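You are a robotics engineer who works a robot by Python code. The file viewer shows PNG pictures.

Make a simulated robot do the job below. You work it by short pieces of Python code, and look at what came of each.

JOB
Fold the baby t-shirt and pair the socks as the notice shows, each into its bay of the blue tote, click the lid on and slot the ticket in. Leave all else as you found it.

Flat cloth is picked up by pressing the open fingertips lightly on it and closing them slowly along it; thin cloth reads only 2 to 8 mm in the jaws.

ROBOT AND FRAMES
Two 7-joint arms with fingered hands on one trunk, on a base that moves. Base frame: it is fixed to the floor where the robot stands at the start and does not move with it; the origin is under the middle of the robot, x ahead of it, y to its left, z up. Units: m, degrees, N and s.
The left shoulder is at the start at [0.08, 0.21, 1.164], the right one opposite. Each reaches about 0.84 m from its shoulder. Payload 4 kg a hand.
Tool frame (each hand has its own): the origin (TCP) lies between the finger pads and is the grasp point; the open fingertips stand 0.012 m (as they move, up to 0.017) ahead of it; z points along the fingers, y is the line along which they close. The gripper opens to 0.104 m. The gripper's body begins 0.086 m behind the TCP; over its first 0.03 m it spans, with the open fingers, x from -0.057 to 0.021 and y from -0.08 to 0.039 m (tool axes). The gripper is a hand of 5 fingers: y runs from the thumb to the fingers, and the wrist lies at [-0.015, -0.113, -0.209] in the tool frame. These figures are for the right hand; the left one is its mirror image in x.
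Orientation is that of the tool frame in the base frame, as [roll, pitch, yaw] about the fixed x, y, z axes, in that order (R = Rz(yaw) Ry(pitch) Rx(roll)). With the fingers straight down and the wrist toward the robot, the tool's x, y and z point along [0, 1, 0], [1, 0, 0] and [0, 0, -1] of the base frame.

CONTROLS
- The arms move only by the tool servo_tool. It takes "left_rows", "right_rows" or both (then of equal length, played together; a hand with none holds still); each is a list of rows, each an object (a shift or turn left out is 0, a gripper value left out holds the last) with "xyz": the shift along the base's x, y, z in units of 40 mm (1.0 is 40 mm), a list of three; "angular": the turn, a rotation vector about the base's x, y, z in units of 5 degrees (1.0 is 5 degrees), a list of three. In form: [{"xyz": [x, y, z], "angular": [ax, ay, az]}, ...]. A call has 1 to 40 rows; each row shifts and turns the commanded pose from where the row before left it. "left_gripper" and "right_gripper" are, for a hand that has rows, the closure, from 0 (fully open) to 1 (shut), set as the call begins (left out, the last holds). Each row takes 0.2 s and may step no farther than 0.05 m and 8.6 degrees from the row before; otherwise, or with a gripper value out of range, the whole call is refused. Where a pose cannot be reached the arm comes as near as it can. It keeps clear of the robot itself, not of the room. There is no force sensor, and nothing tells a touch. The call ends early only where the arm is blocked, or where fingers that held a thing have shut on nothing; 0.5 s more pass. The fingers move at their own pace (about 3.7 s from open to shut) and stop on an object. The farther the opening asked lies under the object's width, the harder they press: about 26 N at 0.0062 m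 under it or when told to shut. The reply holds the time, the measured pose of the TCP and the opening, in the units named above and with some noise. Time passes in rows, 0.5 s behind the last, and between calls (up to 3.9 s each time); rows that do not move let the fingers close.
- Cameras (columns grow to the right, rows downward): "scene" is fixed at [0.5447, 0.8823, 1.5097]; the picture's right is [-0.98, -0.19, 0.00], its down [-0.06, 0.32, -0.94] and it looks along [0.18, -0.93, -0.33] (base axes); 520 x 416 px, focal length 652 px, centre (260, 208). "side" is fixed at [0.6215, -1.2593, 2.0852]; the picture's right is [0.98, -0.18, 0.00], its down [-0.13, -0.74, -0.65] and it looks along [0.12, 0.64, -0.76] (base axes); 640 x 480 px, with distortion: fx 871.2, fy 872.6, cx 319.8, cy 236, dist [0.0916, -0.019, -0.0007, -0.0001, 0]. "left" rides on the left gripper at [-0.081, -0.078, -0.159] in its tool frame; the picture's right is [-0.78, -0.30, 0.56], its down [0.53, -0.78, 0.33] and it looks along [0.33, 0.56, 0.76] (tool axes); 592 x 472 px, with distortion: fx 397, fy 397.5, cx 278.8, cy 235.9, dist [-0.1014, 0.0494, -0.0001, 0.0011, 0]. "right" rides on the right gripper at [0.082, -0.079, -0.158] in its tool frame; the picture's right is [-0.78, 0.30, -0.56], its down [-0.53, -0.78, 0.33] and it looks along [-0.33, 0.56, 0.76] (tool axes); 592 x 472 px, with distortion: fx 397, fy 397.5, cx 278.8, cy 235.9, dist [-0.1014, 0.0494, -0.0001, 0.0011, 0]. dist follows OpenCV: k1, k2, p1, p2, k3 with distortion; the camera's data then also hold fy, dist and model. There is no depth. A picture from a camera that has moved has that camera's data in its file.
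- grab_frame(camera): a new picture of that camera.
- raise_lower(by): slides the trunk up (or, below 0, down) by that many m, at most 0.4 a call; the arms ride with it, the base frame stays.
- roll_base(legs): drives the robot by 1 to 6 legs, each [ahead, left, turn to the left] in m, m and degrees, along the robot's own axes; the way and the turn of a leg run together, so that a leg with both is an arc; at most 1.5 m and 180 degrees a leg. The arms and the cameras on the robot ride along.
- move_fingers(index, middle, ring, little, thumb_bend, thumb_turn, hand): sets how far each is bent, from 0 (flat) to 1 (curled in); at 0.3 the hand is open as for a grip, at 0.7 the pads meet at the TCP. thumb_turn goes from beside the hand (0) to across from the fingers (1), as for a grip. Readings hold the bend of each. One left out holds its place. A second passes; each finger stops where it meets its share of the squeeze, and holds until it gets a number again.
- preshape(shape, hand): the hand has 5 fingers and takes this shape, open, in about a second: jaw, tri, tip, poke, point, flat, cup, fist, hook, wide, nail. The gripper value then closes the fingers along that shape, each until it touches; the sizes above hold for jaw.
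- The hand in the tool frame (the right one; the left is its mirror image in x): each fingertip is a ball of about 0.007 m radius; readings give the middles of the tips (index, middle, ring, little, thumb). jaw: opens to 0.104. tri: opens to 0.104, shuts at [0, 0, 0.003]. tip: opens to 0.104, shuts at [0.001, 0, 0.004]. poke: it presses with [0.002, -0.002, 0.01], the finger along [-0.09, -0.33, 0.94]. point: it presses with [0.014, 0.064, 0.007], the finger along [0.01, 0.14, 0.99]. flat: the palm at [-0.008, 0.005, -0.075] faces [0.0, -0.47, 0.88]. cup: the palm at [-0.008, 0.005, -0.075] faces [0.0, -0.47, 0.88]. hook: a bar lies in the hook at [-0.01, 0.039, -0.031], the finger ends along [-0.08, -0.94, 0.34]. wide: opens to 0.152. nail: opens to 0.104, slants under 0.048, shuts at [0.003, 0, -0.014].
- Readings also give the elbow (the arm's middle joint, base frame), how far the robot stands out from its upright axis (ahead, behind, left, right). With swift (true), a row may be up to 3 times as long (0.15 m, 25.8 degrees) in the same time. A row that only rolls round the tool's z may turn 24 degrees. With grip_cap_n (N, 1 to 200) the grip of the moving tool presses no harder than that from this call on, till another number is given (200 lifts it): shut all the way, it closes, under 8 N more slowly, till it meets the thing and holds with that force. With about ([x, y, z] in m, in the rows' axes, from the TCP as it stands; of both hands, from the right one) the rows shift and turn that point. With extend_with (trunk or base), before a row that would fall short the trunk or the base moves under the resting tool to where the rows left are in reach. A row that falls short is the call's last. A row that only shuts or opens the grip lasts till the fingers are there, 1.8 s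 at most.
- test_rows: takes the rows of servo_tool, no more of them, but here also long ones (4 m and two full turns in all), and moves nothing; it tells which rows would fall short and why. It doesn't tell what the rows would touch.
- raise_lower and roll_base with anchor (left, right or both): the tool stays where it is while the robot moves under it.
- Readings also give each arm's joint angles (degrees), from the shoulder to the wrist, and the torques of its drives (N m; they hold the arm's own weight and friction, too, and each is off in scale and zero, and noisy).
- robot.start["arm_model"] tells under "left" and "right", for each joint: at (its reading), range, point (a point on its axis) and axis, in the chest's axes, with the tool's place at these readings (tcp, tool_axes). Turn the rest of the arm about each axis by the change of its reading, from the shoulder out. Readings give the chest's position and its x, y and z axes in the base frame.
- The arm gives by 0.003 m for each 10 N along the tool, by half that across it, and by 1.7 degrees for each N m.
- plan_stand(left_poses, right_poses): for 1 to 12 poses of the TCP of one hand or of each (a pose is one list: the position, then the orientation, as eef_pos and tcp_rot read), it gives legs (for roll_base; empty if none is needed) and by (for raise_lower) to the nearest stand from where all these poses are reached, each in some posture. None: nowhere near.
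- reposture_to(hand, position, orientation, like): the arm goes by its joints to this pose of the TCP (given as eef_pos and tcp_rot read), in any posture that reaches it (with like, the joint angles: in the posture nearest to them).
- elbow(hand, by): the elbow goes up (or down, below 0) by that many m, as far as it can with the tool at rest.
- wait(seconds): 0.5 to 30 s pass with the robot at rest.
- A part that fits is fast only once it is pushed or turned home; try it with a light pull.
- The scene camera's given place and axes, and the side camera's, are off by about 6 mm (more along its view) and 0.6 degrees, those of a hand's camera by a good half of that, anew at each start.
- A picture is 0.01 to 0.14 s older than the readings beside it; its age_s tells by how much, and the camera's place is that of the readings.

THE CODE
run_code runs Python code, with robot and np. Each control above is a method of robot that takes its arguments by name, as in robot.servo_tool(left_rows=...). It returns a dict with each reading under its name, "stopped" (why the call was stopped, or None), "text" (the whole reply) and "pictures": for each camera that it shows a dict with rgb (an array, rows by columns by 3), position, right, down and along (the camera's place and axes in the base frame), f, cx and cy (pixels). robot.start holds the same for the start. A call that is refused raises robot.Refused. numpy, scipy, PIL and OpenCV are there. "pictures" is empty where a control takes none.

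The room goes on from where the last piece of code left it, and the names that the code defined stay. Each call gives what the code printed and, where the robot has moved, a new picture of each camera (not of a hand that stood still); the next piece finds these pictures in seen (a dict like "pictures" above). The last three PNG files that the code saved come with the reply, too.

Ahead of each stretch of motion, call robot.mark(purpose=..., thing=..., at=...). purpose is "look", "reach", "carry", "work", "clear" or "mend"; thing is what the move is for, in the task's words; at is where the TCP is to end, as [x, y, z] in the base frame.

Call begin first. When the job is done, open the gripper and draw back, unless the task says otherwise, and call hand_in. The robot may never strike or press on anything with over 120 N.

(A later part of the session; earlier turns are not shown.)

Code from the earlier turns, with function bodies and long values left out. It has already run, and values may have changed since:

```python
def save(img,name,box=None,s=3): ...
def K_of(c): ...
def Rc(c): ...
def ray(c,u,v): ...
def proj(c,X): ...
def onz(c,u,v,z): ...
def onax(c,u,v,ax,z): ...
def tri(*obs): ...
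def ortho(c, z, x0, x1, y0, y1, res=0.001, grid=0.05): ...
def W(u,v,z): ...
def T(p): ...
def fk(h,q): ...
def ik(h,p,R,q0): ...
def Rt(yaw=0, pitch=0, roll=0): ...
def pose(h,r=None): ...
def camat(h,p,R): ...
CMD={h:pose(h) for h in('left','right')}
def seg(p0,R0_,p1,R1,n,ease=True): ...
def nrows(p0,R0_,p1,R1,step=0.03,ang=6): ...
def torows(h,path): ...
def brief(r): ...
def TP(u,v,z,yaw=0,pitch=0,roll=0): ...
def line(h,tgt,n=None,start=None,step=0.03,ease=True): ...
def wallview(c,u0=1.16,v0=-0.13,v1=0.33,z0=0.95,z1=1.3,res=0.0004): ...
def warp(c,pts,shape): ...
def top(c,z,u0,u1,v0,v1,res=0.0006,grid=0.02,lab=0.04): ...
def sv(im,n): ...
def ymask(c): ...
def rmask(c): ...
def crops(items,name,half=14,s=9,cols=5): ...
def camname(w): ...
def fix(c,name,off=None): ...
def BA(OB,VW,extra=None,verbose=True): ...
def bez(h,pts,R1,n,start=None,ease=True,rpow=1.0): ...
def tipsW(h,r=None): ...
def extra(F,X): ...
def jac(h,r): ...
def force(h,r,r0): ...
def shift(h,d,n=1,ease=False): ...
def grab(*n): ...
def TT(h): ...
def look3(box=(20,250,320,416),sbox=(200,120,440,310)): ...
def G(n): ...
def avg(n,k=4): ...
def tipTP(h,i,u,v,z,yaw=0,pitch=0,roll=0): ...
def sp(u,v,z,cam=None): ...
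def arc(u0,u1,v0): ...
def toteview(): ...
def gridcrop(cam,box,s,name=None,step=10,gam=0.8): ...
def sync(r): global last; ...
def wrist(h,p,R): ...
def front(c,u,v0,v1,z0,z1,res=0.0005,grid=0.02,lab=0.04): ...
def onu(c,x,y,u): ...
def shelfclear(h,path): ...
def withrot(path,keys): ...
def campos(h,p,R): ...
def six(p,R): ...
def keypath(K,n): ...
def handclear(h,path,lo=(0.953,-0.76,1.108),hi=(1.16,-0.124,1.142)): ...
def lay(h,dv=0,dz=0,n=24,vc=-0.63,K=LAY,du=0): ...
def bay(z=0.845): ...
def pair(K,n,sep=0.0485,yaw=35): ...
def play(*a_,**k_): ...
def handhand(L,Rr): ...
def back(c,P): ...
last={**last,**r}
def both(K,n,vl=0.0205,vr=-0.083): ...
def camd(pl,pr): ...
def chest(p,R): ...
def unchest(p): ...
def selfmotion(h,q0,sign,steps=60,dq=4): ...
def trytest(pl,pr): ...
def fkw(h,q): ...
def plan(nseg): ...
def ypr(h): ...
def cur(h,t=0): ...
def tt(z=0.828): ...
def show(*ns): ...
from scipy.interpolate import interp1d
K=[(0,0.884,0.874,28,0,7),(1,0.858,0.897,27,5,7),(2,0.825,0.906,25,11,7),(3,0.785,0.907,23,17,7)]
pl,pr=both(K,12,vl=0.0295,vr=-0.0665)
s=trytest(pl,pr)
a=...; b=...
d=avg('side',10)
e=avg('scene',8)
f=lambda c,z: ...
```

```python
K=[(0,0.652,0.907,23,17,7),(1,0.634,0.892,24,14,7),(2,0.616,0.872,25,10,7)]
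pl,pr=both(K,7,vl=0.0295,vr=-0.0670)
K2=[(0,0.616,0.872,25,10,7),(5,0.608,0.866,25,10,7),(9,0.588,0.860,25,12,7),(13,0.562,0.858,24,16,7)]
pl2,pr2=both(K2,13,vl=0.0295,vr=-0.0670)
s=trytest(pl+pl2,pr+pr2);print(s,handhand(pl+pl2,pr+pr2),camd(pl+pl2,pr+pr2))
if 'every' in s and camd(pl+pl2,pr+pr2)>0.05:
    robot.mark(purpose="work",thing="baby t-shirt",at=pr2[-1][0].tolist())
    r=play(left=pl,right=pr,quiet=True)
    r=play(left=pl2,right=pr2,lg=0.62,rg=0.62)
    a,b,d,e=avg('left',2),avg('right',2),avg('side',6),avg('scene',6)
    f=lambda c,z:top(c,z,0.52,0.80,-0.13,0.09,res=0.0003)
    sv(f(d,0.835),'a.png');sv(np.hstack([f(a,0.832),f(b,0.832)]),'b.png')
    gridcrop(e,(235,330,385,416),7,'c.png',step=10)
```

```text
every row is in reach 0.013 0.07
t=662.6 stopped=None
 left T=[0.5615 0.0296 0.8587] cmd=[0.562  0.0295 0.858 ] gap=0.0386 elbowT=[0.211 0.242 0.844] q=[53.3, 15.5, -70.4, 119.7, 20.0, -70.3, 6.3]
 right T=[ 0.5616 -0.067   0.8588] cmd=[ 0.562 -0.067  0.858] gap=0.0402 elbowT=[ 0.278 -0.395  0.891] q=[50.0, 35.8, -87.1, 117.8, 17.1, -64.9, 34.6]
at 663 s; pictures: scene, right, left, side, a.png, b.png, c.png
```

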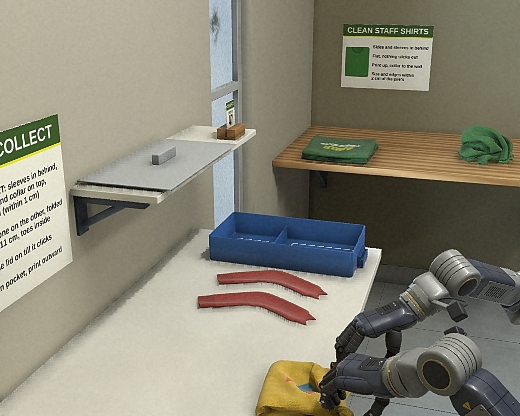

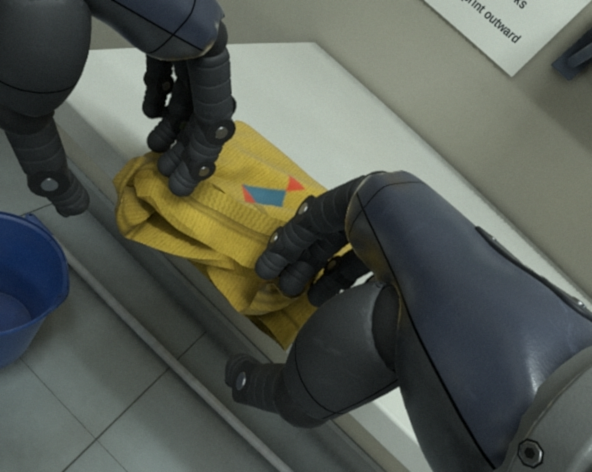

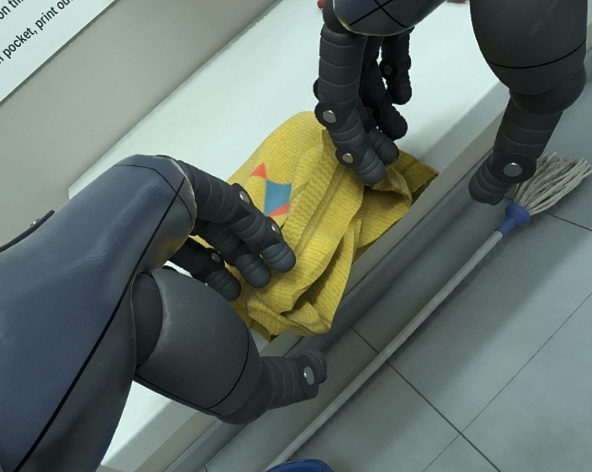

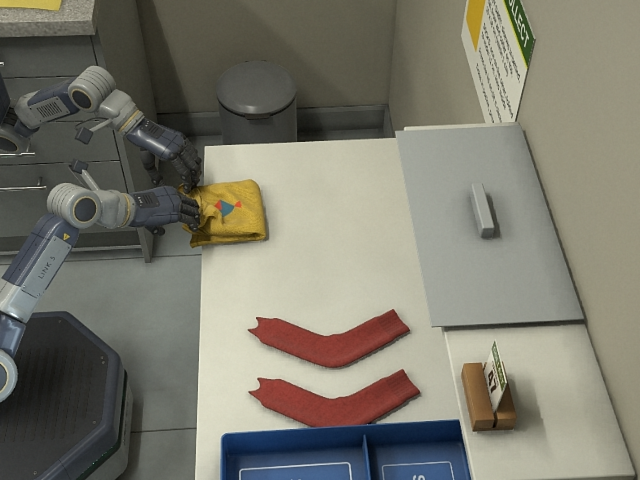

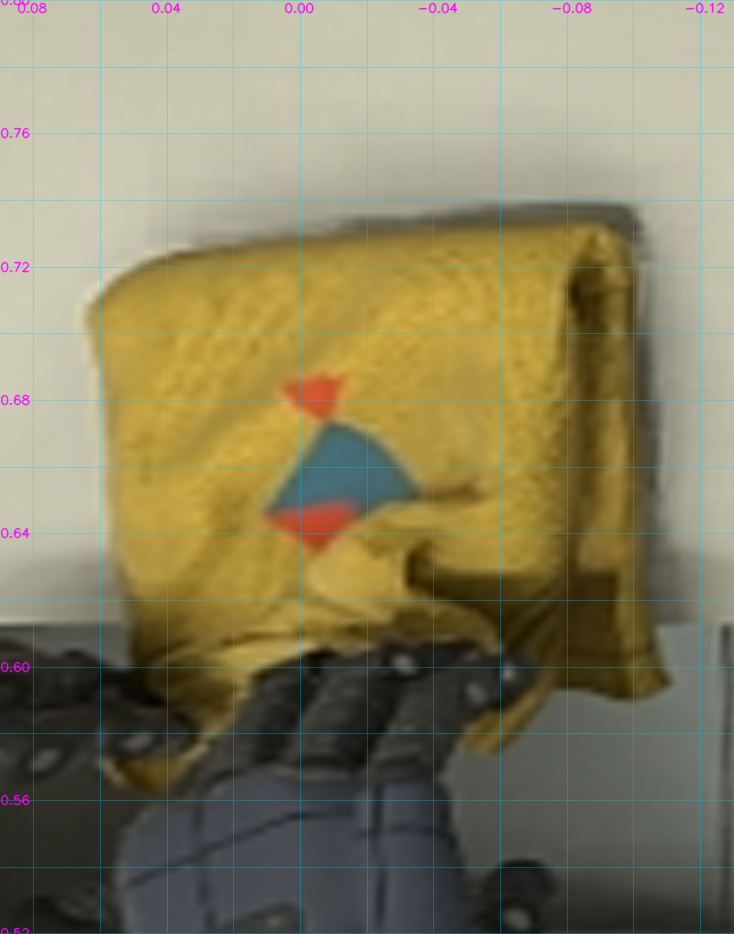

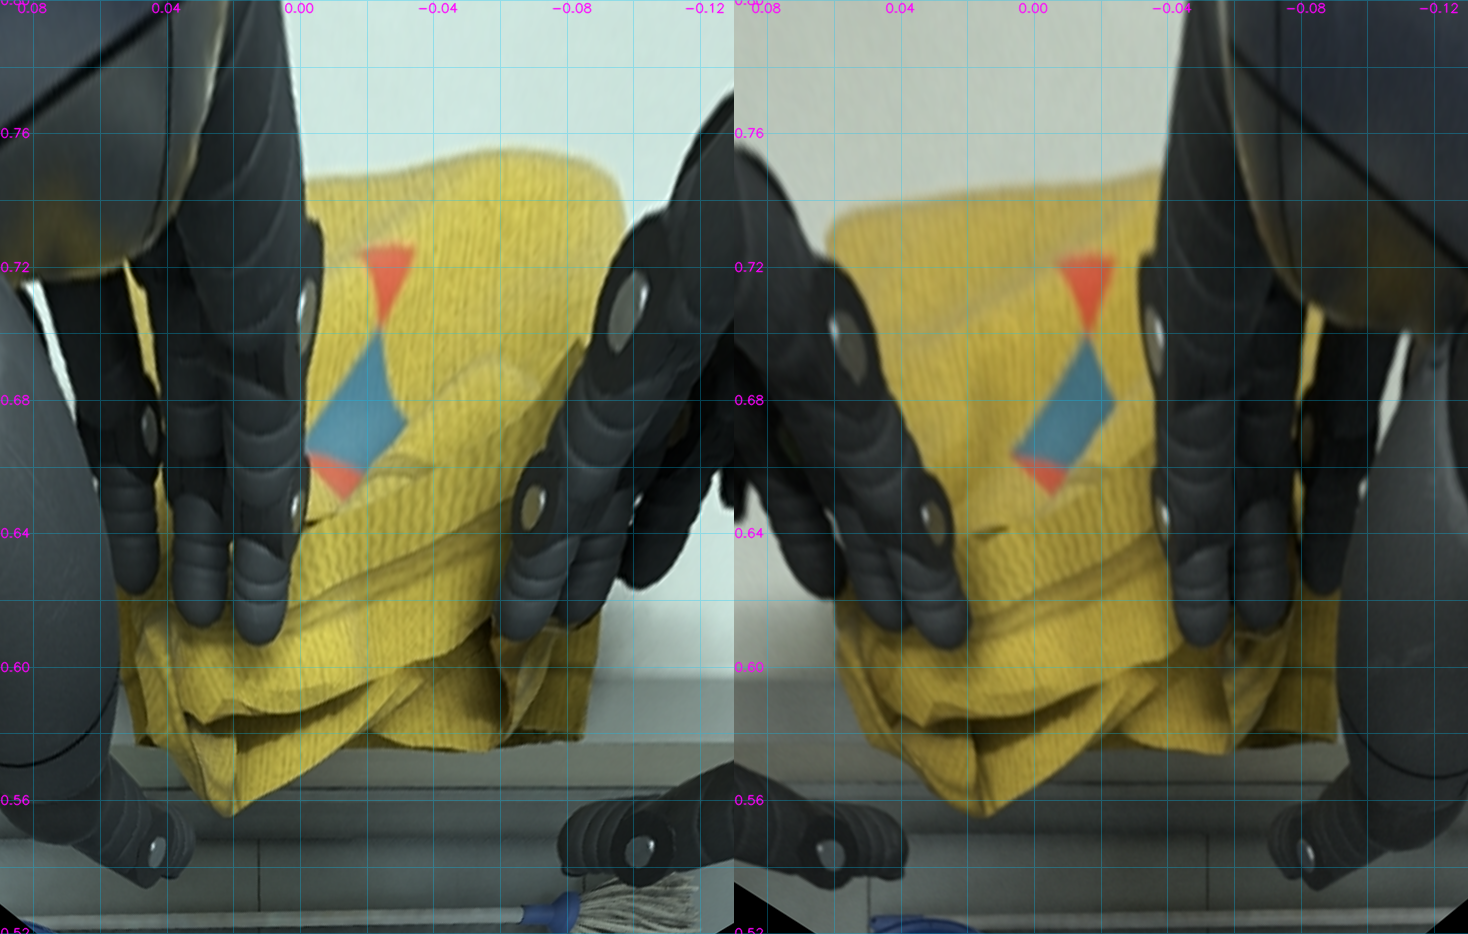

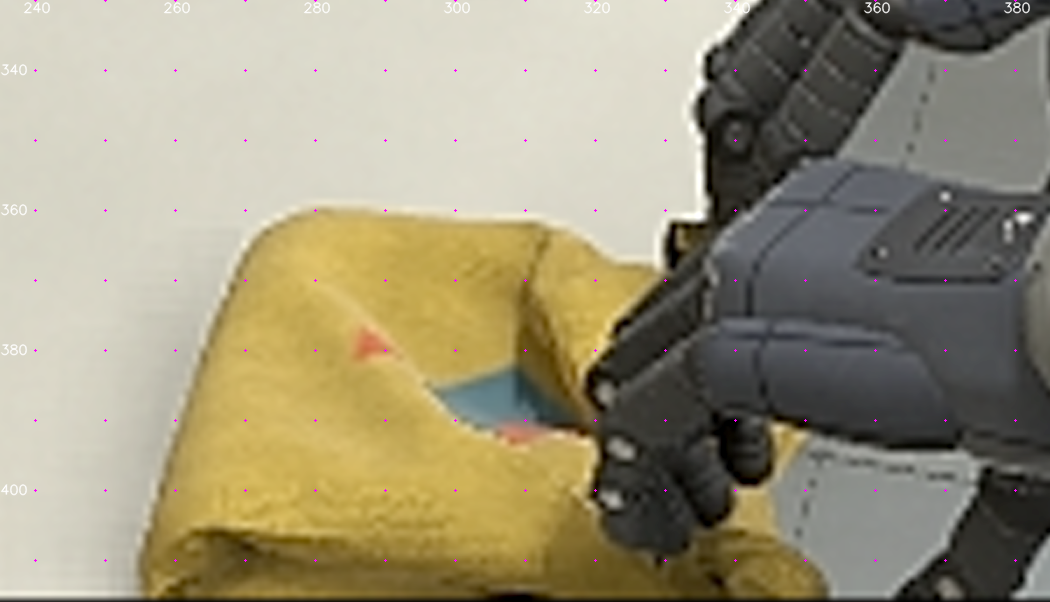

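```python
a,b=avg('left',5),avg('right',5)
gridcrop(a,(200,90,460,360),4,'a.png',step=20);gridcrop(b,(90,100,380,370),4,'b.png',step=20)
d=avg('side',12);gridcrop(d,(165,165,285,260),9,'c.png',step=5)
for h in('left','right'):print(h,T(tipsW(h)).round(3),T(campos(h,*CMD[h])).round(3))
```

```text
left [[0.584 0.014 0.864]
 [0.591 0.029 0.861]
 [0.596 0.046 0.862]
 [0.603 0.059 0.873]
 [0.536 0.039 0.848]] [0.423 0.066 0.998]
right [[ 0.584 -0.051  0.863]
 [ 0.591 -0.065  0.861]
 [ 0.598 -0.083  0.863]
 [ 0.602 -0.097  0.874]
 [ 0.538 -0.077  0.848]] [ 0.43  -0.008  0.998]
at 663 s; pictures: a.png, b.png, c.png
```

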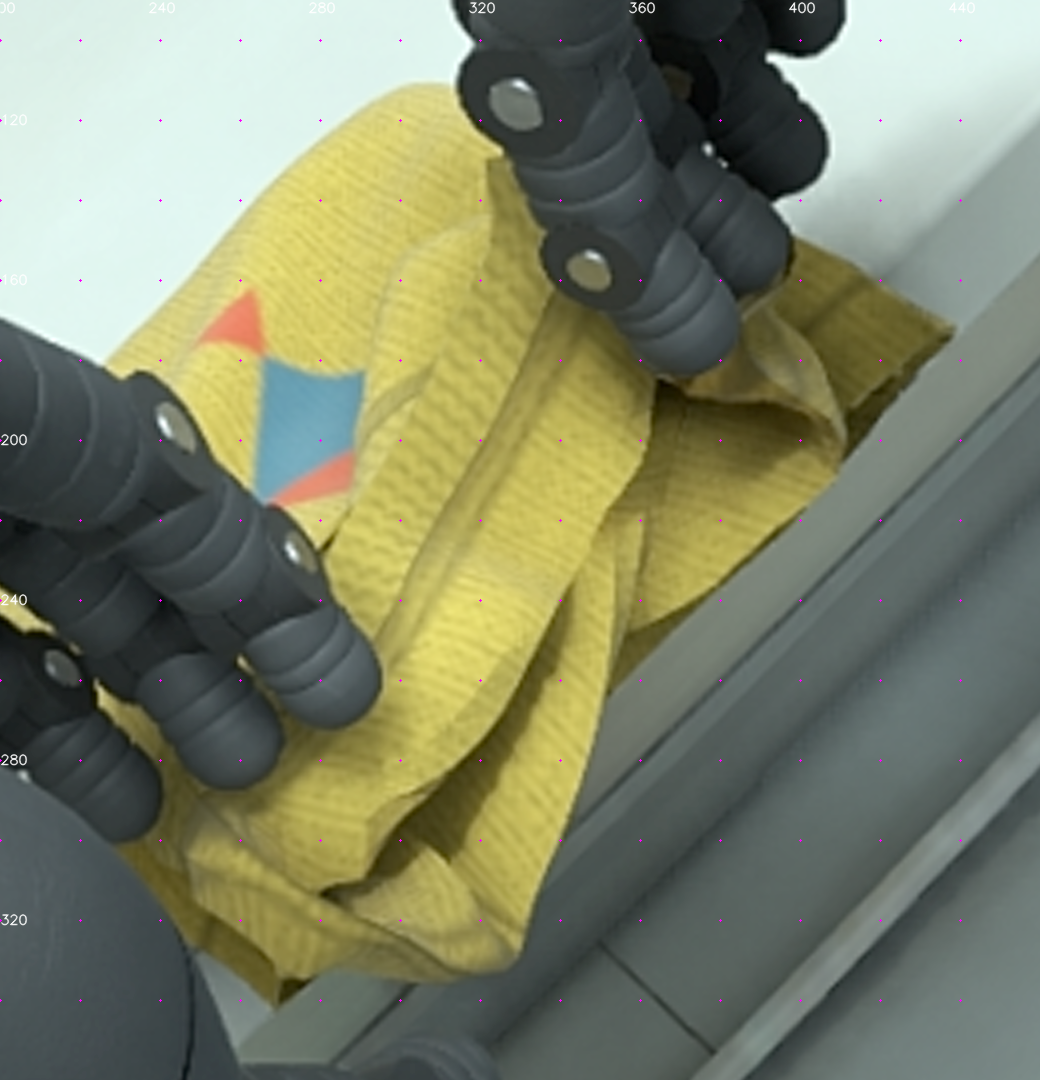

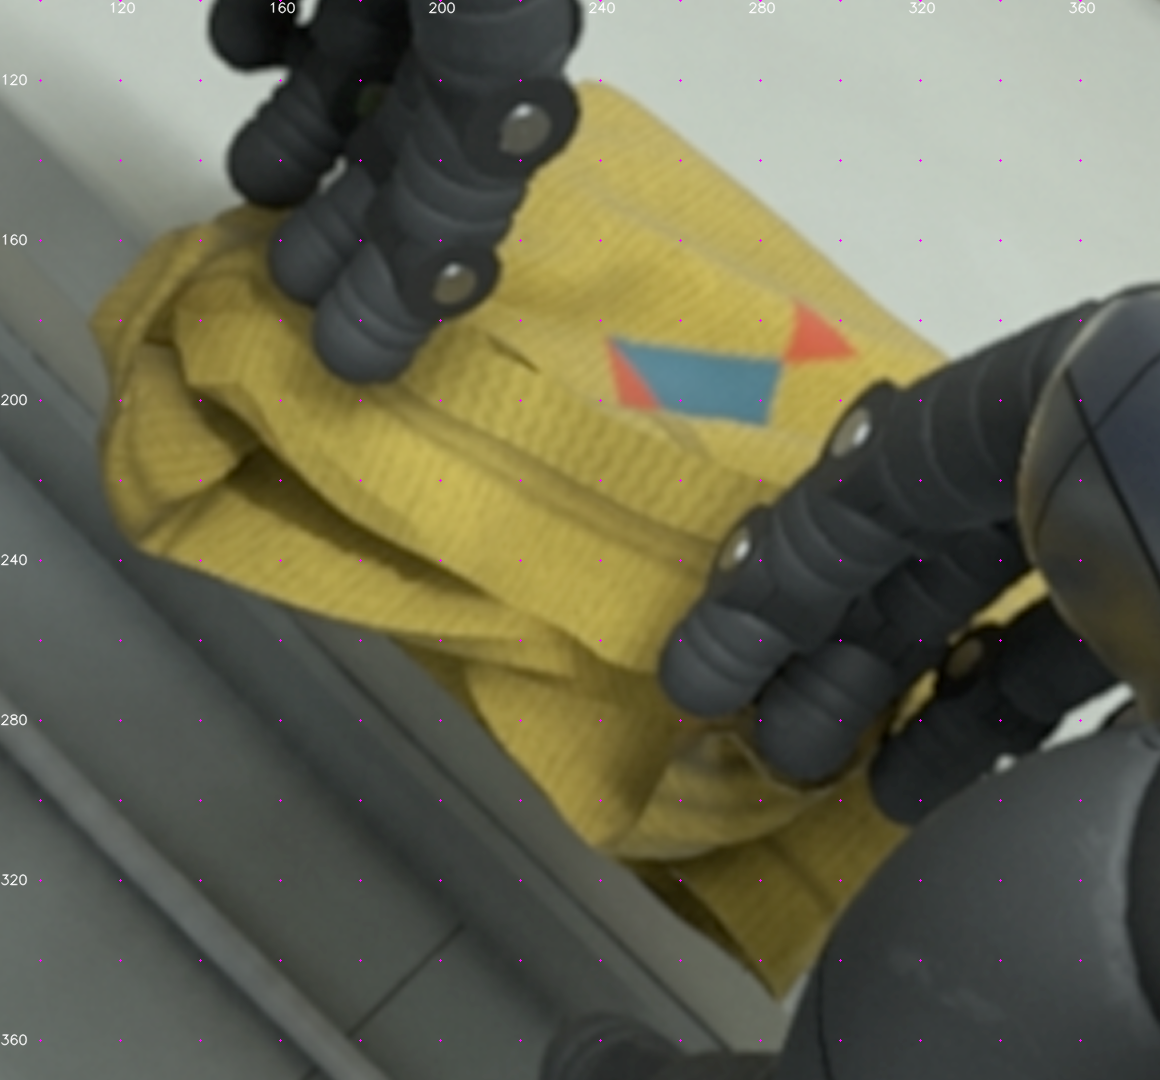

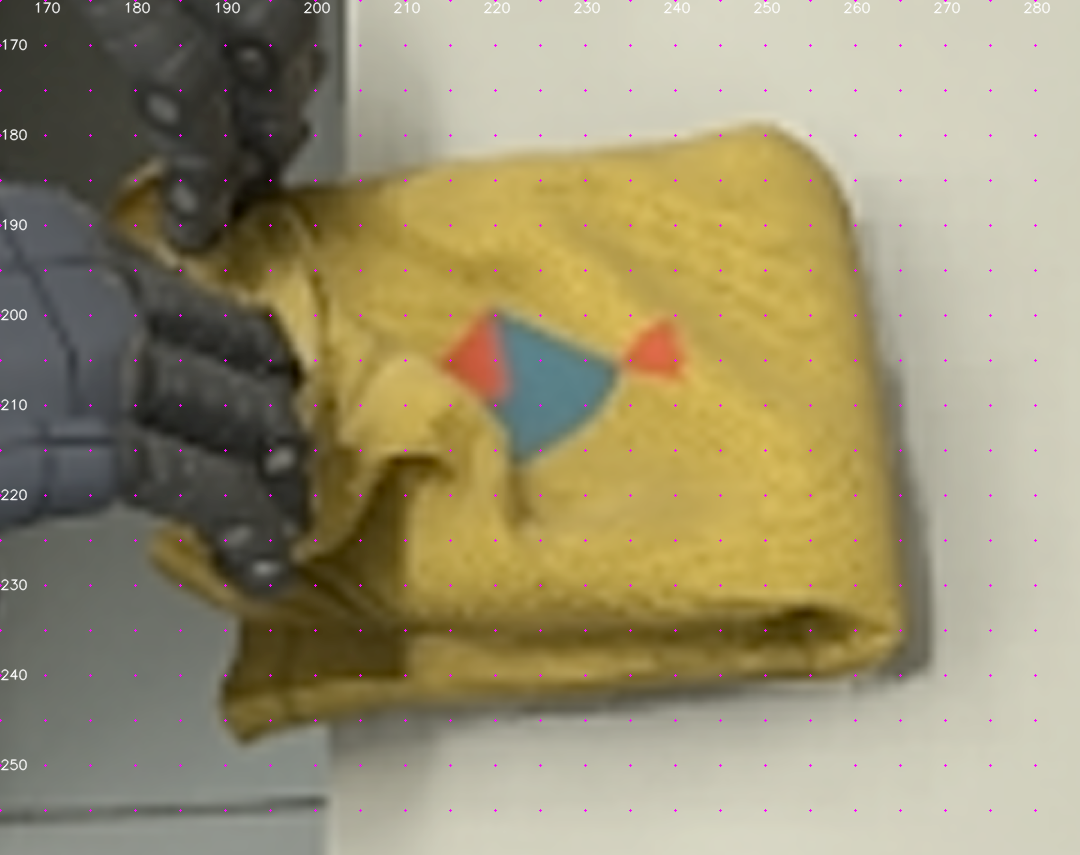

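```python
K=[(0,0.562,0.858,24,16,7),(3,0.550,0.880,23,18,7),(6,0.562,0.900,22,20,7),(9,0.596,0.900,22,20,7)]
pl,pr=both(K,10,vl=0.0295,vr=-0.0670)
s=trytest(pl,pr);print(s,handhand(pl,pr),camd(pl,pr))
if 'every' in s and camd(pl,pr)>0.05:
    robot.mark(purpose="work",thing="baby t-shirt",at=pr[-1][0].tolist())
    r=play(left=pl[:4],right=pr[:4],quiet=True)
    r=play(left=pl[4:],right=pr[4:],lg=0.32,rg=0.32)
    a,b,d,e=avg('left',3),avg('right',3),avg('side',8),avg('scene',8)
    gridcrop(d,(165,165,285,260),8,'a.png',step=5)
    save(np.hstack([a['rgb'][120:472,220:572],b['rgb'][120:472,10:362]]),'b.png',None,2.2)
    gridcrop(e,(235,330,385,416),7,'c.png',step=10)
    for h in('left','right'):print(h,T(tipsW(h)).round(3))
```

```text
every row is in reach 0.013 0.07
t=666.1 stopped=None
 left T=[0.5959 0.0293 0.9009] cmd=[0.596  0.0295 0.9   ] gap=0.0721 elbowT=[0.263 0.275 0.864] q=[43.7, 27.5, -64.0, 118.0, 21.5, -70.0, 17.5]
 right T=[ 0.596  -0.0672  0.9001] cmd=[ 0.596 -0.067  0.9  ] gap=0.0702 elbowT=[ 0.312 -0.392  0.905] q=[42.0, 40.8, -77.4, 116.1, 18.1, -66.6, 37.9]
left [[0.633 0.009 0.912]
 [0.64  0.025 0.911]
 [0.645 0.042 0.912]
 [0.647 0.058 0.923]
 [0.558 0.042 0.884]]
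right [[ 0.632 -0.048  0.911]
 [ 0.639 -0.063  0.909]
 [ 0.644 -0.08   0.911]
 [ 0.647 -0.095  0.922]
 [ 0.558 -0.08   0.883]]
at 666 s; pictures: scene, right, left, side, a.png, b.png, c.png
```

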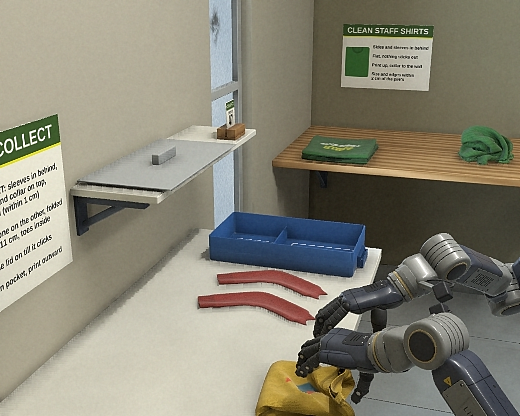

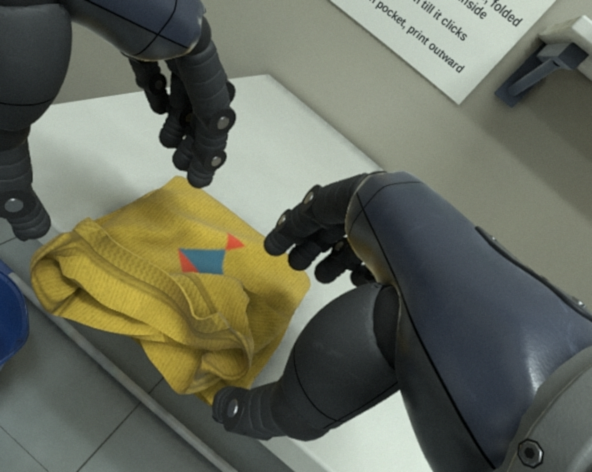

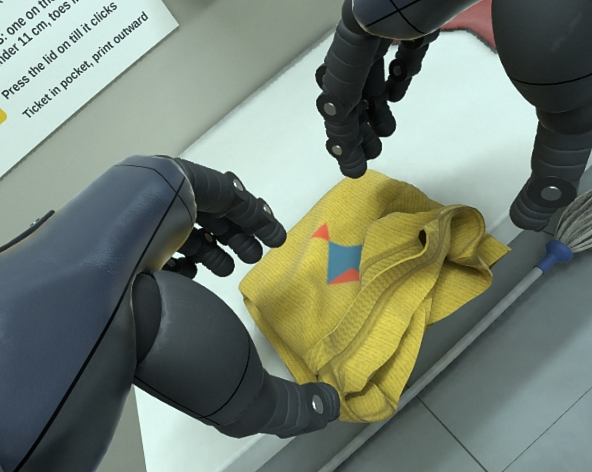

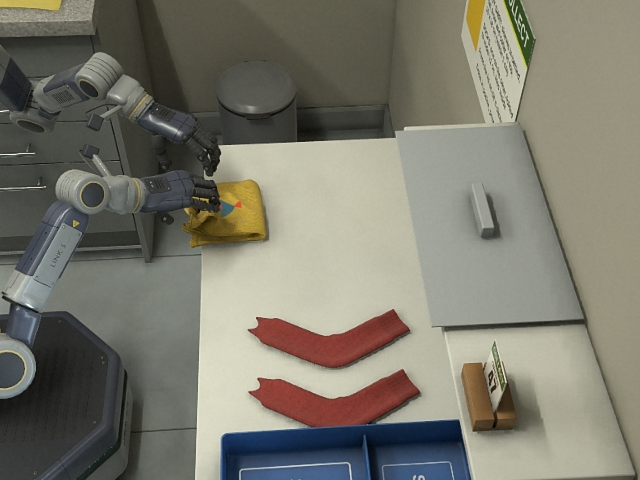

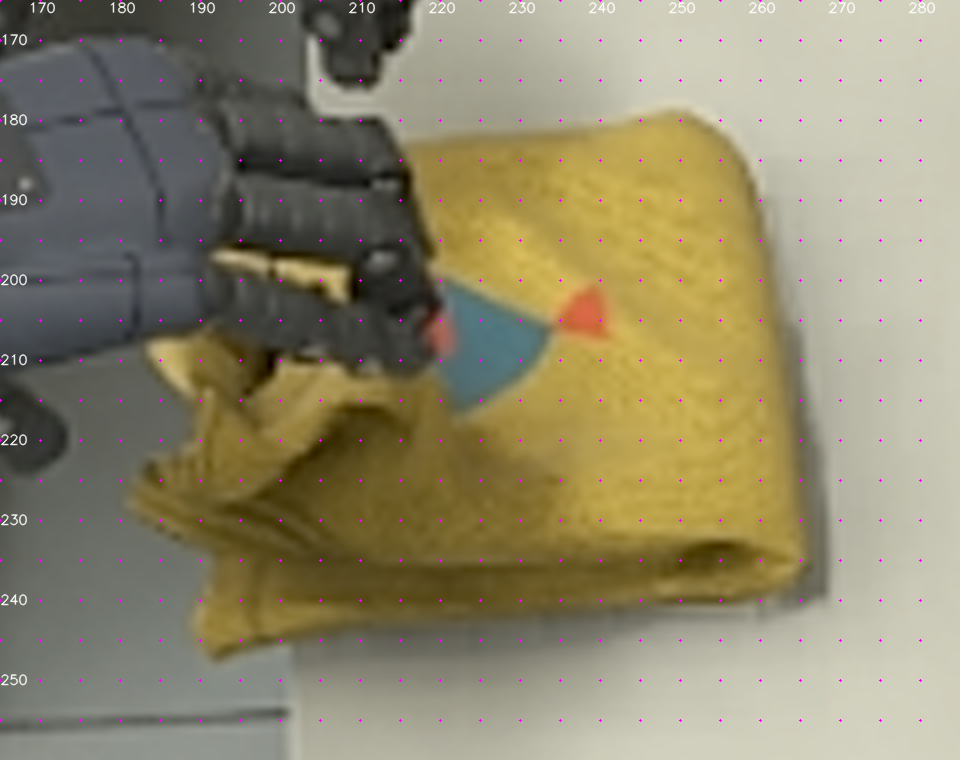

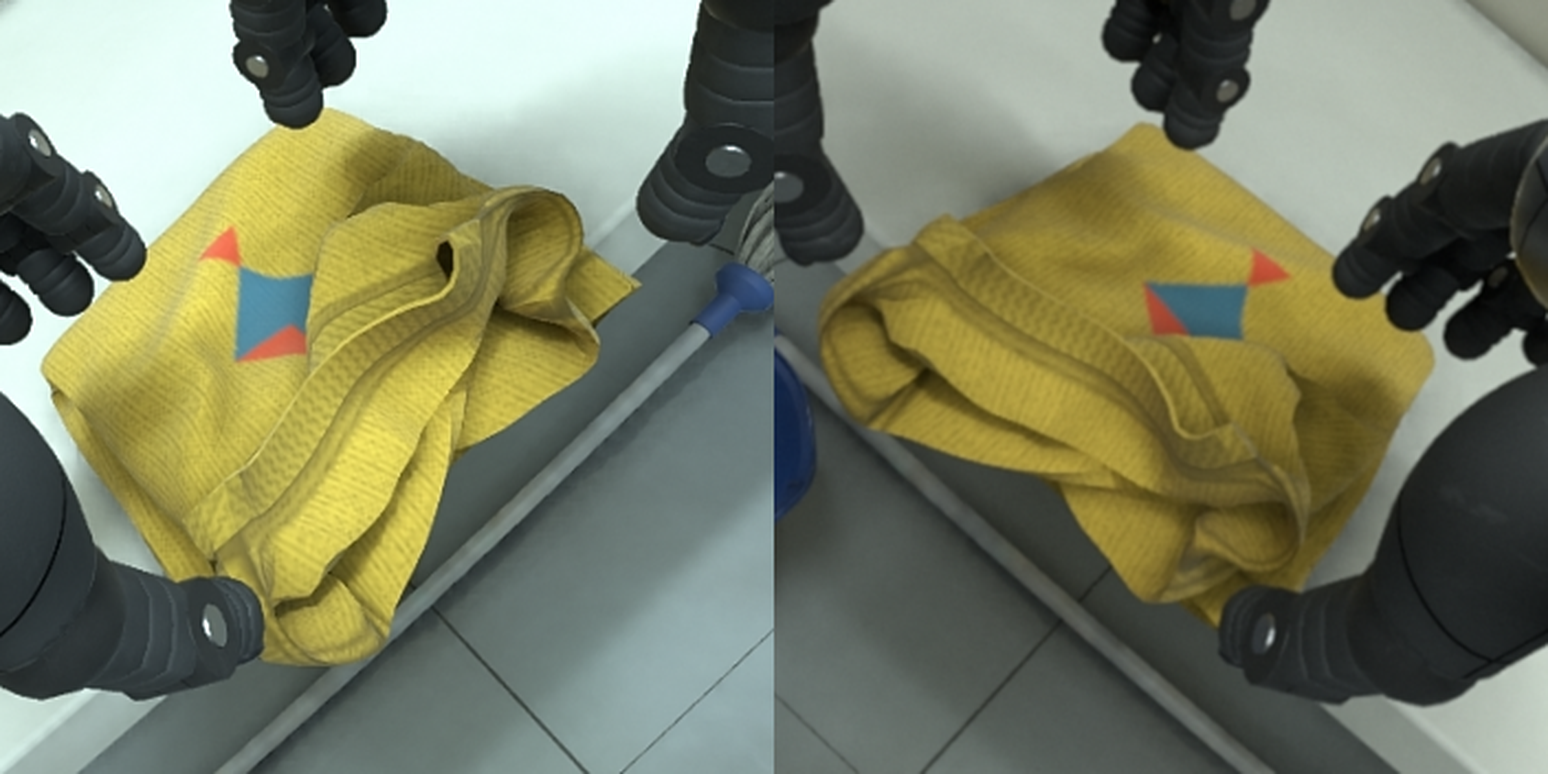

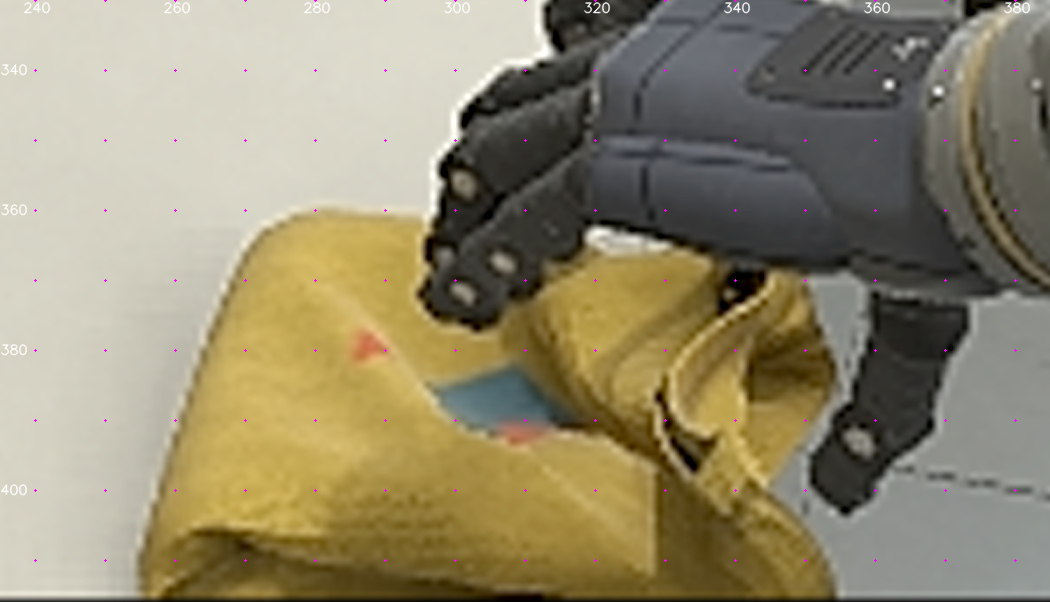

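```python
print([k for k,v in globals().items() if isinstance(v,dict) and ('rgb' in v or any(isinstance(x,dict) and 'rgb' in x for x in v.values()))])
a,b=avg('left',6),avg('right',6)
f=lambda c,z:top(c,z,0.54,0.76,-0.12,0.08,res=0.00026)
gridcrop(a,(230,160,520,440),3.8,'a.png',step=20);gridcrop(b,(20,160,320,420),3.8,'b.png',step=20)
s0=robot.start['pictures']['side']
sv(top(s0,0.824,0.6,1.1,-0.28,0.22,res=0.0006),'c.png')
```

```text
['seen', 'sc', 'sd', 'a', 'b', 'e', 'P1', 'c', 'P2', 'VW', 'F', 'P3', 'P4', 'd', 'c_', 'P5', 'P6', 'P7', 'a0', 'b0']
at 666 s; pictures: a.png, b.png, c.png
```

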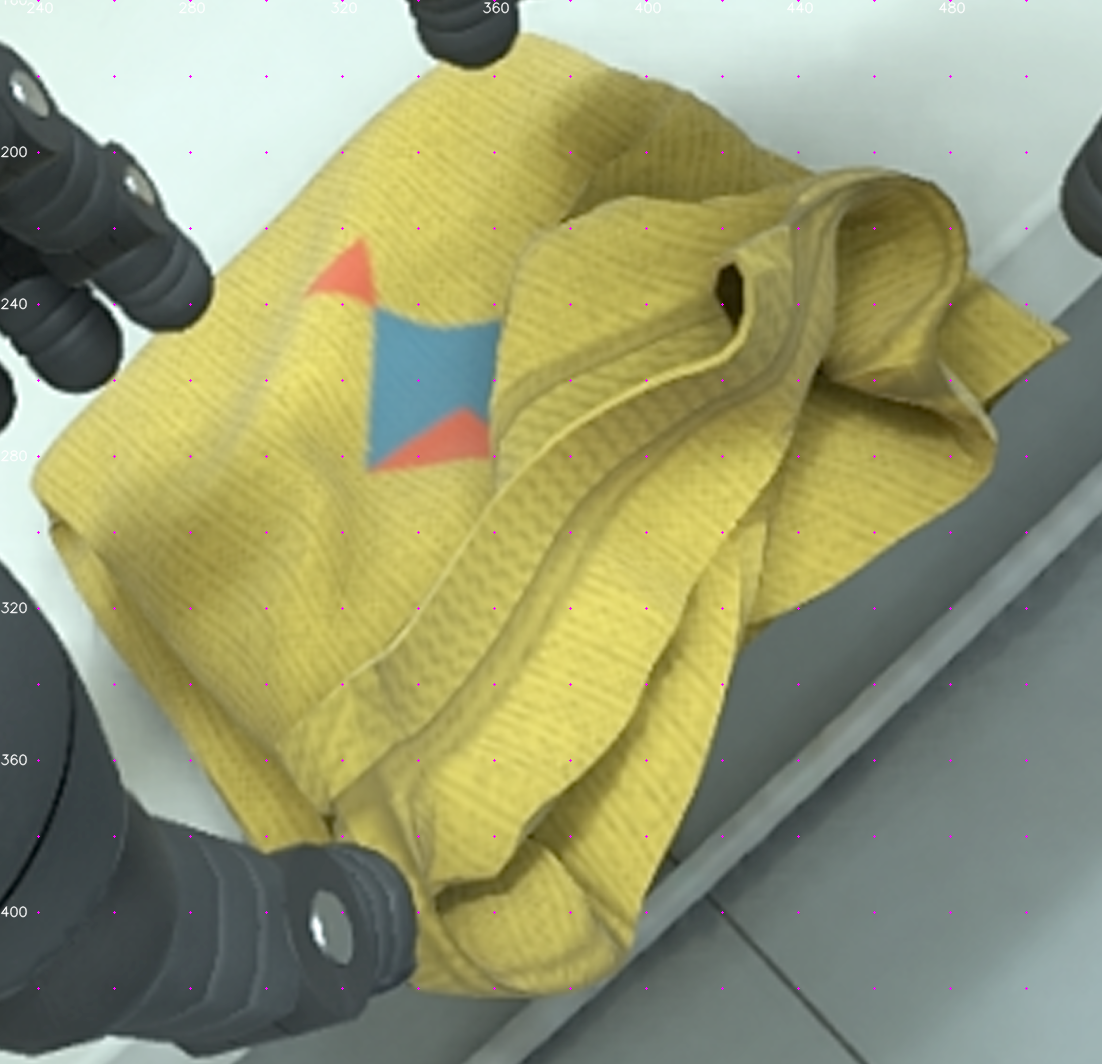

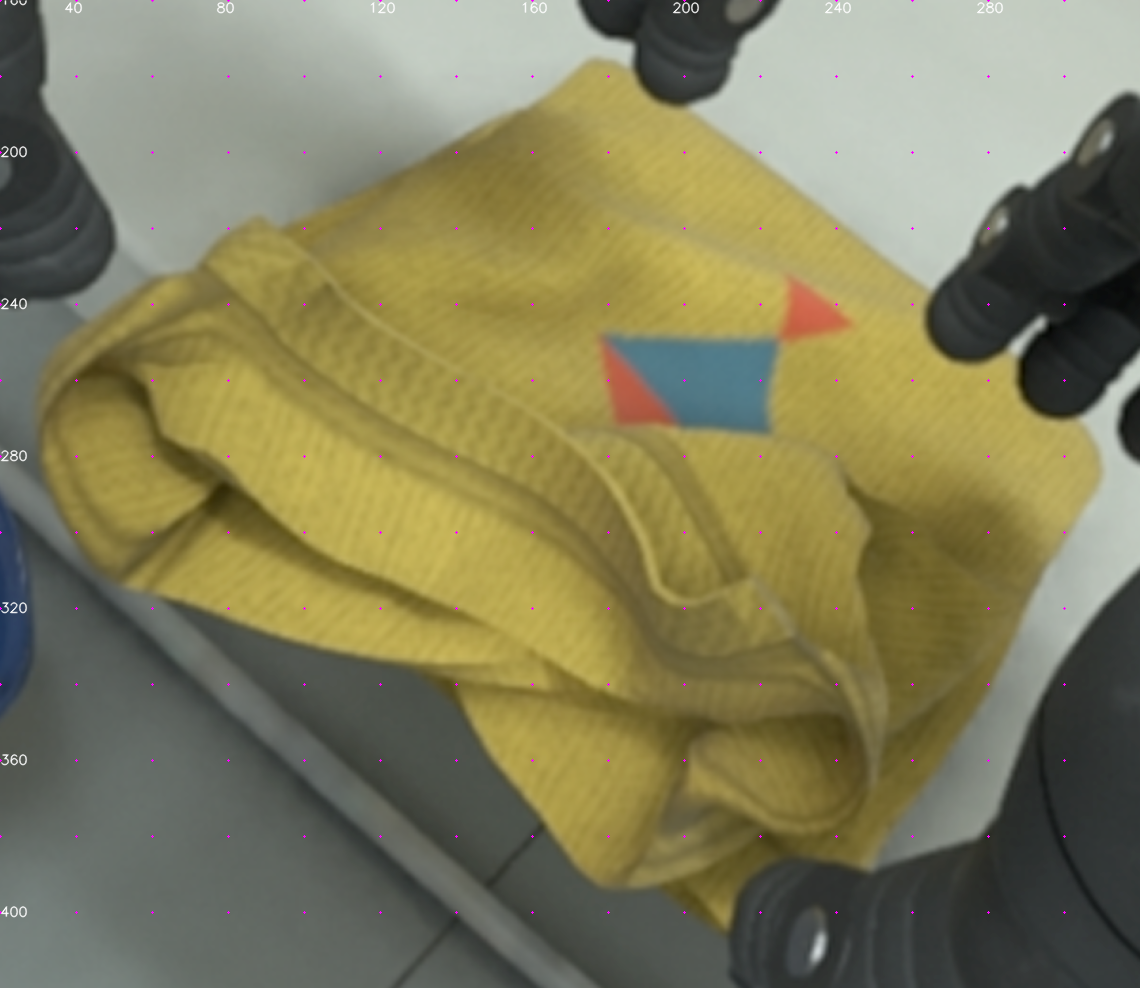

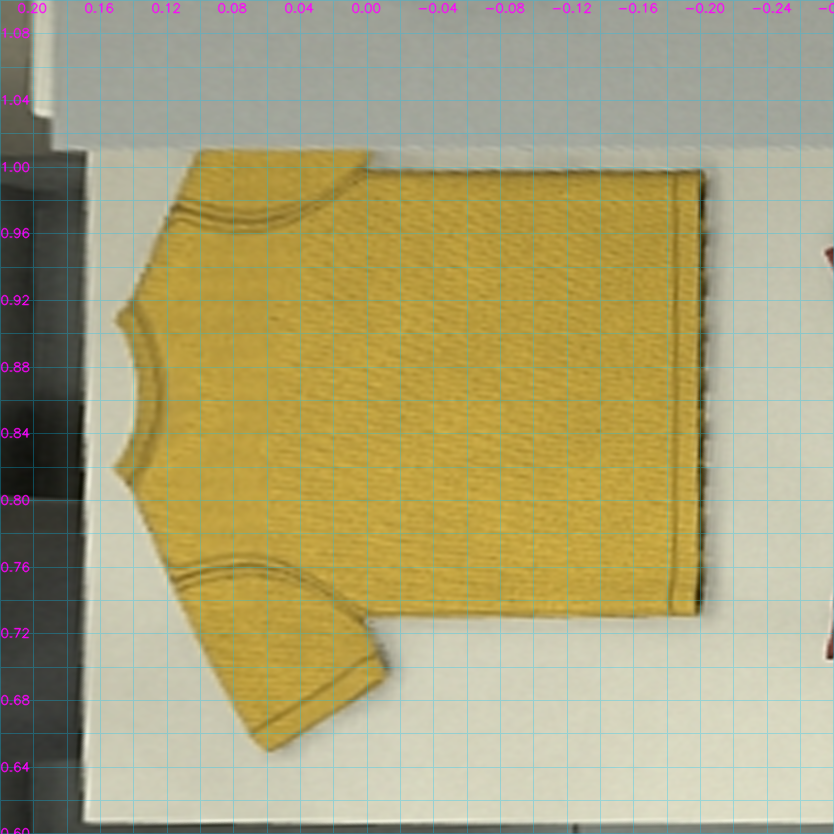

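```python
for n,pa,pb in [('Rcollar',(424,223),(219,312)),('Lcollar',(303,355),(89,217)),('Larm',(396,409),(55,313)),('Rarm',(492,276),(180,393)),('fishL',(327,284),(178,248)),('tailjoint',(329,240),(225,250)),('hump',(396,212),(248,298)),('hump2',(369,222),(236,280)),('Lbandbase',(317,375),(73,230)),('Lback',(362,390),(63,275)),('Rshoulder',(484,232),(235,378)),('headR',(352,267),(198,272))]:
    X,res=tri((a,*pa),(b,*pb));print(n,T(X).round(3),np.round(res,4))
X,res=tri((a,511,249),(d,192.5,247));print('hemR',T(X).round(3),res)
X,res=tri((a,492,276),(d,181,227.5));print('Rarm',T(X).round(3),res)
X,res=tri((a,329,240),(d,234,205.5));print('tailjoint',T(X).round(3),res)
for p in((264,236),(260,205),(256,185)):print(T(onz(d,*p,0.835)).round(3))
```

```text
Rcollar [ 0.591 -0.05   0.886] [0.0004 0.0004]
Lcollar [0.593 0.038 0.87 ] [0.0003 0.0003]
Larm [0.567 0.021 0.819] [0.0004 0.0004]
Rarm [ 0.57  -0.062  0.843] [0.0011 0.0011]
fishL [0.647 0.002 0.845] [0.0001 0.0001]
tailjoint [ 0.675 -0.02   0.848] [0.0005 0.0005]
hump [ 0.632 -0.056  0.867] [0.0003 0.0003]
hump2 [ 0.643 -0.043  0.862] [0.0012 0.0012]
Lbandbase [0.585 0.039 0.863] [0.0003 0.0003]
Lback [0.572 0.027 0.845] [0. 0.]
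Rshoulder [ 0.592 -0.08   0.85 ] [0.0016 0.0016]
headR [ 0.649 -0.018  0.838] [0.0004 0.0004]
hemR [ 0.593 -0.094  0.817] [0.0008, 0.0008]
Rarm [ 0.574 -0.063  0.84 ] [0.0, 0.0]
tailjoint [ 0.675 -0.02   0.848] [0.0, 0.0]
[ 0.73  -0.091  0.835]
[ 0.725 -0.01   0.835]
[0.718 0.046 0.835]
at 666 s; pictures: none, as the robot has not moved
```

```python
def curve3(ca,A,cb,B,n=12):
    A=np.array(A,float);B=np.array(B,float)
    fa=interp1d(np.linspace(0,1,len(A)),A,axis=0);fb=interp1d(np.linspace(0,1,len(B)),B,axis=0)
    for s in np.linspace(0,1,n):
        c=[(np.sum(tri((ca,*fa(s)),(cb,*fb(t)))[1])+0.004*abs(s-t),t) for t in np.linspace(max(0,s-0.3),min(1,s+0.3),61)]
        t=min(c)[1];X,res=tri((ca,*fa(s)),(cb,*fb(t)));print(round(s,2),round(t,2),T(X).round(3),np.round(res[0],4))
print('left');curve3(a,[(318,375),(335,385),(346,402),(357,416),(375,420),(396,409)],b,[(73,232),(55,245),(38,258),(31,280),(38,298),(55,313)],7)
print('right');curve3(a,[(438,220),(452,207),(472,210),(484,232),(478,256),(492,276)],b,[(230,328),(245,342),(250,365),(235,378),(203,362),(180,393)],7)
print('left sleeve top');curve3(a,[(396,409),(410,375),(420,345),(426,310)],b,[(55,313),(85,322),(120,332),(160,337)],4)
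print('right sleeve top');curve3(a,[(492,276),(470,300),(450,315),(430,323)],b,[(180,393),(165,375),(150,358),(138,340)],4)
```

```text
left
0.0 0.0 [0.585 0.039 0.861] 0.0001
0.17 0.14 [0.572 0.035 0.866] 0.0001
0.33 0.28 [0.565 0.035 0.863] 0.0001
0.5 0.42 [0.561 0.036 0.858] 0.0001
0.67 0.55 [0.559 0.035 0.848] 0.0001
0.83 0.7 [0.557 0.03  0.842] 0.0
1.0 0.97 [0.564 0.021 0.825] 0.0003
right
0.0 0.02 [ 0.597 -0.06   0.875] 0.0001
0.17 0.16 [ 0.595 -0.068  0.876] 0.0
0.33 0.34 [ 0.597 -0.078  0.866] 0.0
0.5 0.54 [ 0.593 -0.08   0.857] 0.0001
0.67 0.81 [ 0.567 -0.06   0.878] 0.0
0.83 0.88 [ 0.574 -0.061  0.857] 0.0001
1.0 0.98 [ 0.571 -0.062  0.844] 0.0001
left sleeve top
0.0 0.0 [0.567 0.021 0.819] 0.0004
0.33 0.32 [0.57  0.004 0.83 ] 0.0
0.67 0.63 [ 0.579 -0.012  0.83 ] 0.0
1.0 0.94 [ 0.591 -0.029  0.832] 0.0
right sleeve top
0.0 0.3 [ 0.556 -0.052  0.868] 0.0003
0.33 0.2 [ 0.588 -0.054  0.814] 0.0
0.67 0.55 [ 0.591 -0.04   0.813] 0.0001
1.0 1.0 [ 0.583 -0.024  0.831] 0.0002
at 666 s; pictures: none, as the robot has not moved
```

```python
def tippath(h,K,n,loc):
    # K rows: t,u,v,z,yaw,pitch,roll of a point loc (right-hand tool coords)
    loc=np.array(loc,float)*([-1,1,1] if h=='left' else [1,1,1])
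    return [(p-R@loc,R) for p,R in keypath(K,n)]
def tipnow(h,loc):
    loc=np.array(loc,float)*([-1,1,1] if h=='left' else [1,1,1]);p,R=CMD[h];return (0,*T(p+R@loc),*ypr(h))
MID=(-0.011,0.059,0.004)
KR=[tipnow('right',MID),(3,0.652,-0.062,0.885,20,26,5),(6,0.648,-0.062,0.860,19,30,4),(11,0.612,-0.066,0.857,18,40,3),(16,0.580,-0.068,0.852,17,50,2)]
KL=[tipnow('left',MID),(3,0.645,0.026,0.885,-20,26,-5),(6,0.638,0.028,0.858,-19,30,-4),(11,0.606,0.029,0.855,-18,40,-3),(16,0.574,0.029,0.850,-17,50,-2)]
pl=tippath('left',KL,16,MID);pr=tippath('right',KR,16,MID)
for i in (2,5,10,15):
    p,R=pl[i];print(T(p).round(3),'thumb',T(p+R@[0,-0.06,0.002]).round(3),'idx',T(p+R@[-0.006,0.059,0.003]).round(3),'ring',T(p+R@[0.028,0.06,0]).round(3),'wrist',T(p+R@[0.015,-0.113,-0.209]).round(3))
s=trytest(pl,pr);print(s,handhand(pl,pr),camd(pl,pr))
```

```text
[0.589 0.033 0.864] thumb [0.538 0.048 0.836] idx [0.639 0.01  0.887] ring [0.65  0.043 0.888] wrist [0.417 0.124 1.   ]
[0.584 0.033 0.833] thumb [0.535 0.048 0.801] idx [0.632 0.012 0.86 ] ring [0.643 0.045 0.861] wrist [0.4   0.121 0.956]
[0.557 0.032 0.821] thumb [0.513 0.043 0.781] idx [0.6   0.013 0.857] ring [0.61  0.046 0.858] wrist [0.353 0.118 0.907]
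[0.531 0.029 0.808] thumb [0.495 0.038 0.761] idx [0.568 0.013 0.851] ring [0.577 0.046 0.853] wrist [0.313 0.113 0.855]
every row is in reach -0.012 0.045
at 666 s; pictures: scene, side
```

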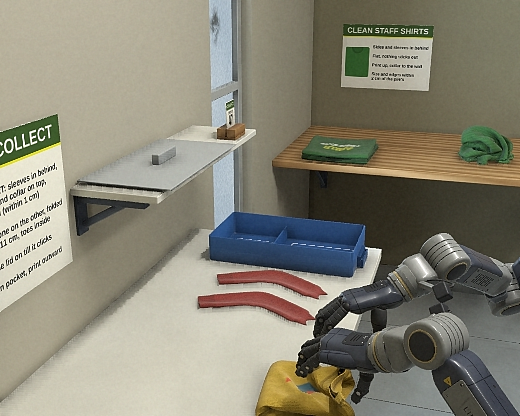

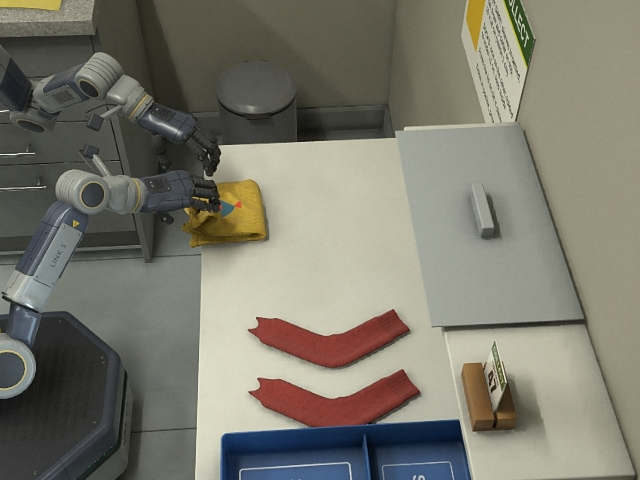

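```python
def simq(h,path,q=None,show_=(0,)):
    q=np.array(last[h+'_joint angles'],float) if q is None else q
    p_,R_,_=fkw(h,np.array(last[h+'_joint angles'],float));off=pose(h)[0]-p_
    out=[]
    for p,R in path:
        q,e1,e2=ik(h,*chest(p-off,R),q);out.append(q)
    return np.array(out)
print('chest',T(np.array(last['chest position'])).round(3))
# check against the earlier pose
print(simq('left',line('left',TP(0.562,0.0295,0.858,-24,16,-7),n=8))[-1].round(0),simq('right',line('right',TP(0.562,-0.067,0.858,24,16,7),n=8))[-1].round(0))
for yw,pe in ((17,50),(25,45),(30,40)):
    KR=[tipnow('right',MID),(3,0.652,-0.062,0.885,22,25,6),(6,0.648,-0.062,0.860,(22+yw)/2,29,5),(11,0.612,-0.066,0.857,yw,(29+pe)/2,4),(16,0.582,-0.068,0.852,yw,pe,3)]
    KL=[tipnow('left',MID),(3,0.645,0.026,0.885,-22,25,-6),(6,0.638,0.028,0.858,-(22+yw)/2,29,-5),(11,0.606,0.029,0.855,-yw,(29+pe)/2,-4),(16,0.576,0.029,0.850,-yw,pe,-3)]
    pl=tippath('left',KL,16,MID);pr=tippath('right',KR,16,MID)
    print(yw,pe,camd(pl,pr))
    for h,p_ in(('left',pl),('right',pr)):
        Q=simq(h,p_);print(h,Q[[5,10,15]].round(0).tolist(),T(fkw(h,Q[-1])[2][3]).round(2))
```

```text
chest [ 0.104 -0.038  1.135]
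[ 54.  16. -71. 120.  20. -70.   7.] [ 50.  35. -87. 118.  17. -65.  34.]
17 50 0.045
left [[56.0, -13.0, -60.0, 116.0, 16.0, -48.0, -24.0], [36.0, -27.0, -37.0, 116.0, 36.0, -27.0, -50.0], [23.0, -33.0, -24.0, 109.0, 101.0, -18.0, -113.0]] [0.01 0.11 0.89]
right [[63.0, 23.0, -101.0, 113.0, -7.0, -47.0, 38.0], [88.0, 25.0, -135.0, 113.0, -43.0, -37.0, 67.0], [82.0, 33.0, -145.0, 107.0, -77.0, -47.0, 104.0]] [ 0.19 -0.42  0.89]
25 45 0.074
left [[58.0, -11.0, -59.0, 115.0, 24.0, -52.0, -29.0], [49.0, -25.0, -40.0, 116.0, 44.0, -45.0, -59.0], [43.0, -33.0, -28.0, 114.0, 70.0, -42.0, -88.0]] [0.04 0.06 0.89]
right [[65.0, 28.0, -101.0, 112.0, 1.0, -43.0, 35.0], [91.0, 27.0, -129.0, 115.0, -18.0, -28.0, 45.0], [98.0, 33.0, -145.0, 112.0, -65.0, -24.0, 89.0]] [ 0.15 -0.42  0.89]
30 40 0.074
left [[60.0, -9.0, -60.0, 115.0, 28.0, -54.0, -32.0], [56.0, -21.0, -44.0, 116.0, 44.0, -56.0, -58.0], [52.0, -31.0, -33.0, 116.0, 58.0, -55.0, -78.0]] [0.07 0.05 0.89]
right [[65.0, 31.0, -102.0, 112.0, 6.0, -41.0, 33.0], [84.0, 33.0, -121.0, 115.0, -0.0, -27.0, 34.0], [105.0, 31.0, -141.0, 115.0, -17.0, -16.0, 40.0]] [ 0.13 -0.41  0.89]
at 666 s; pictures: none, as the robot has not moved
```

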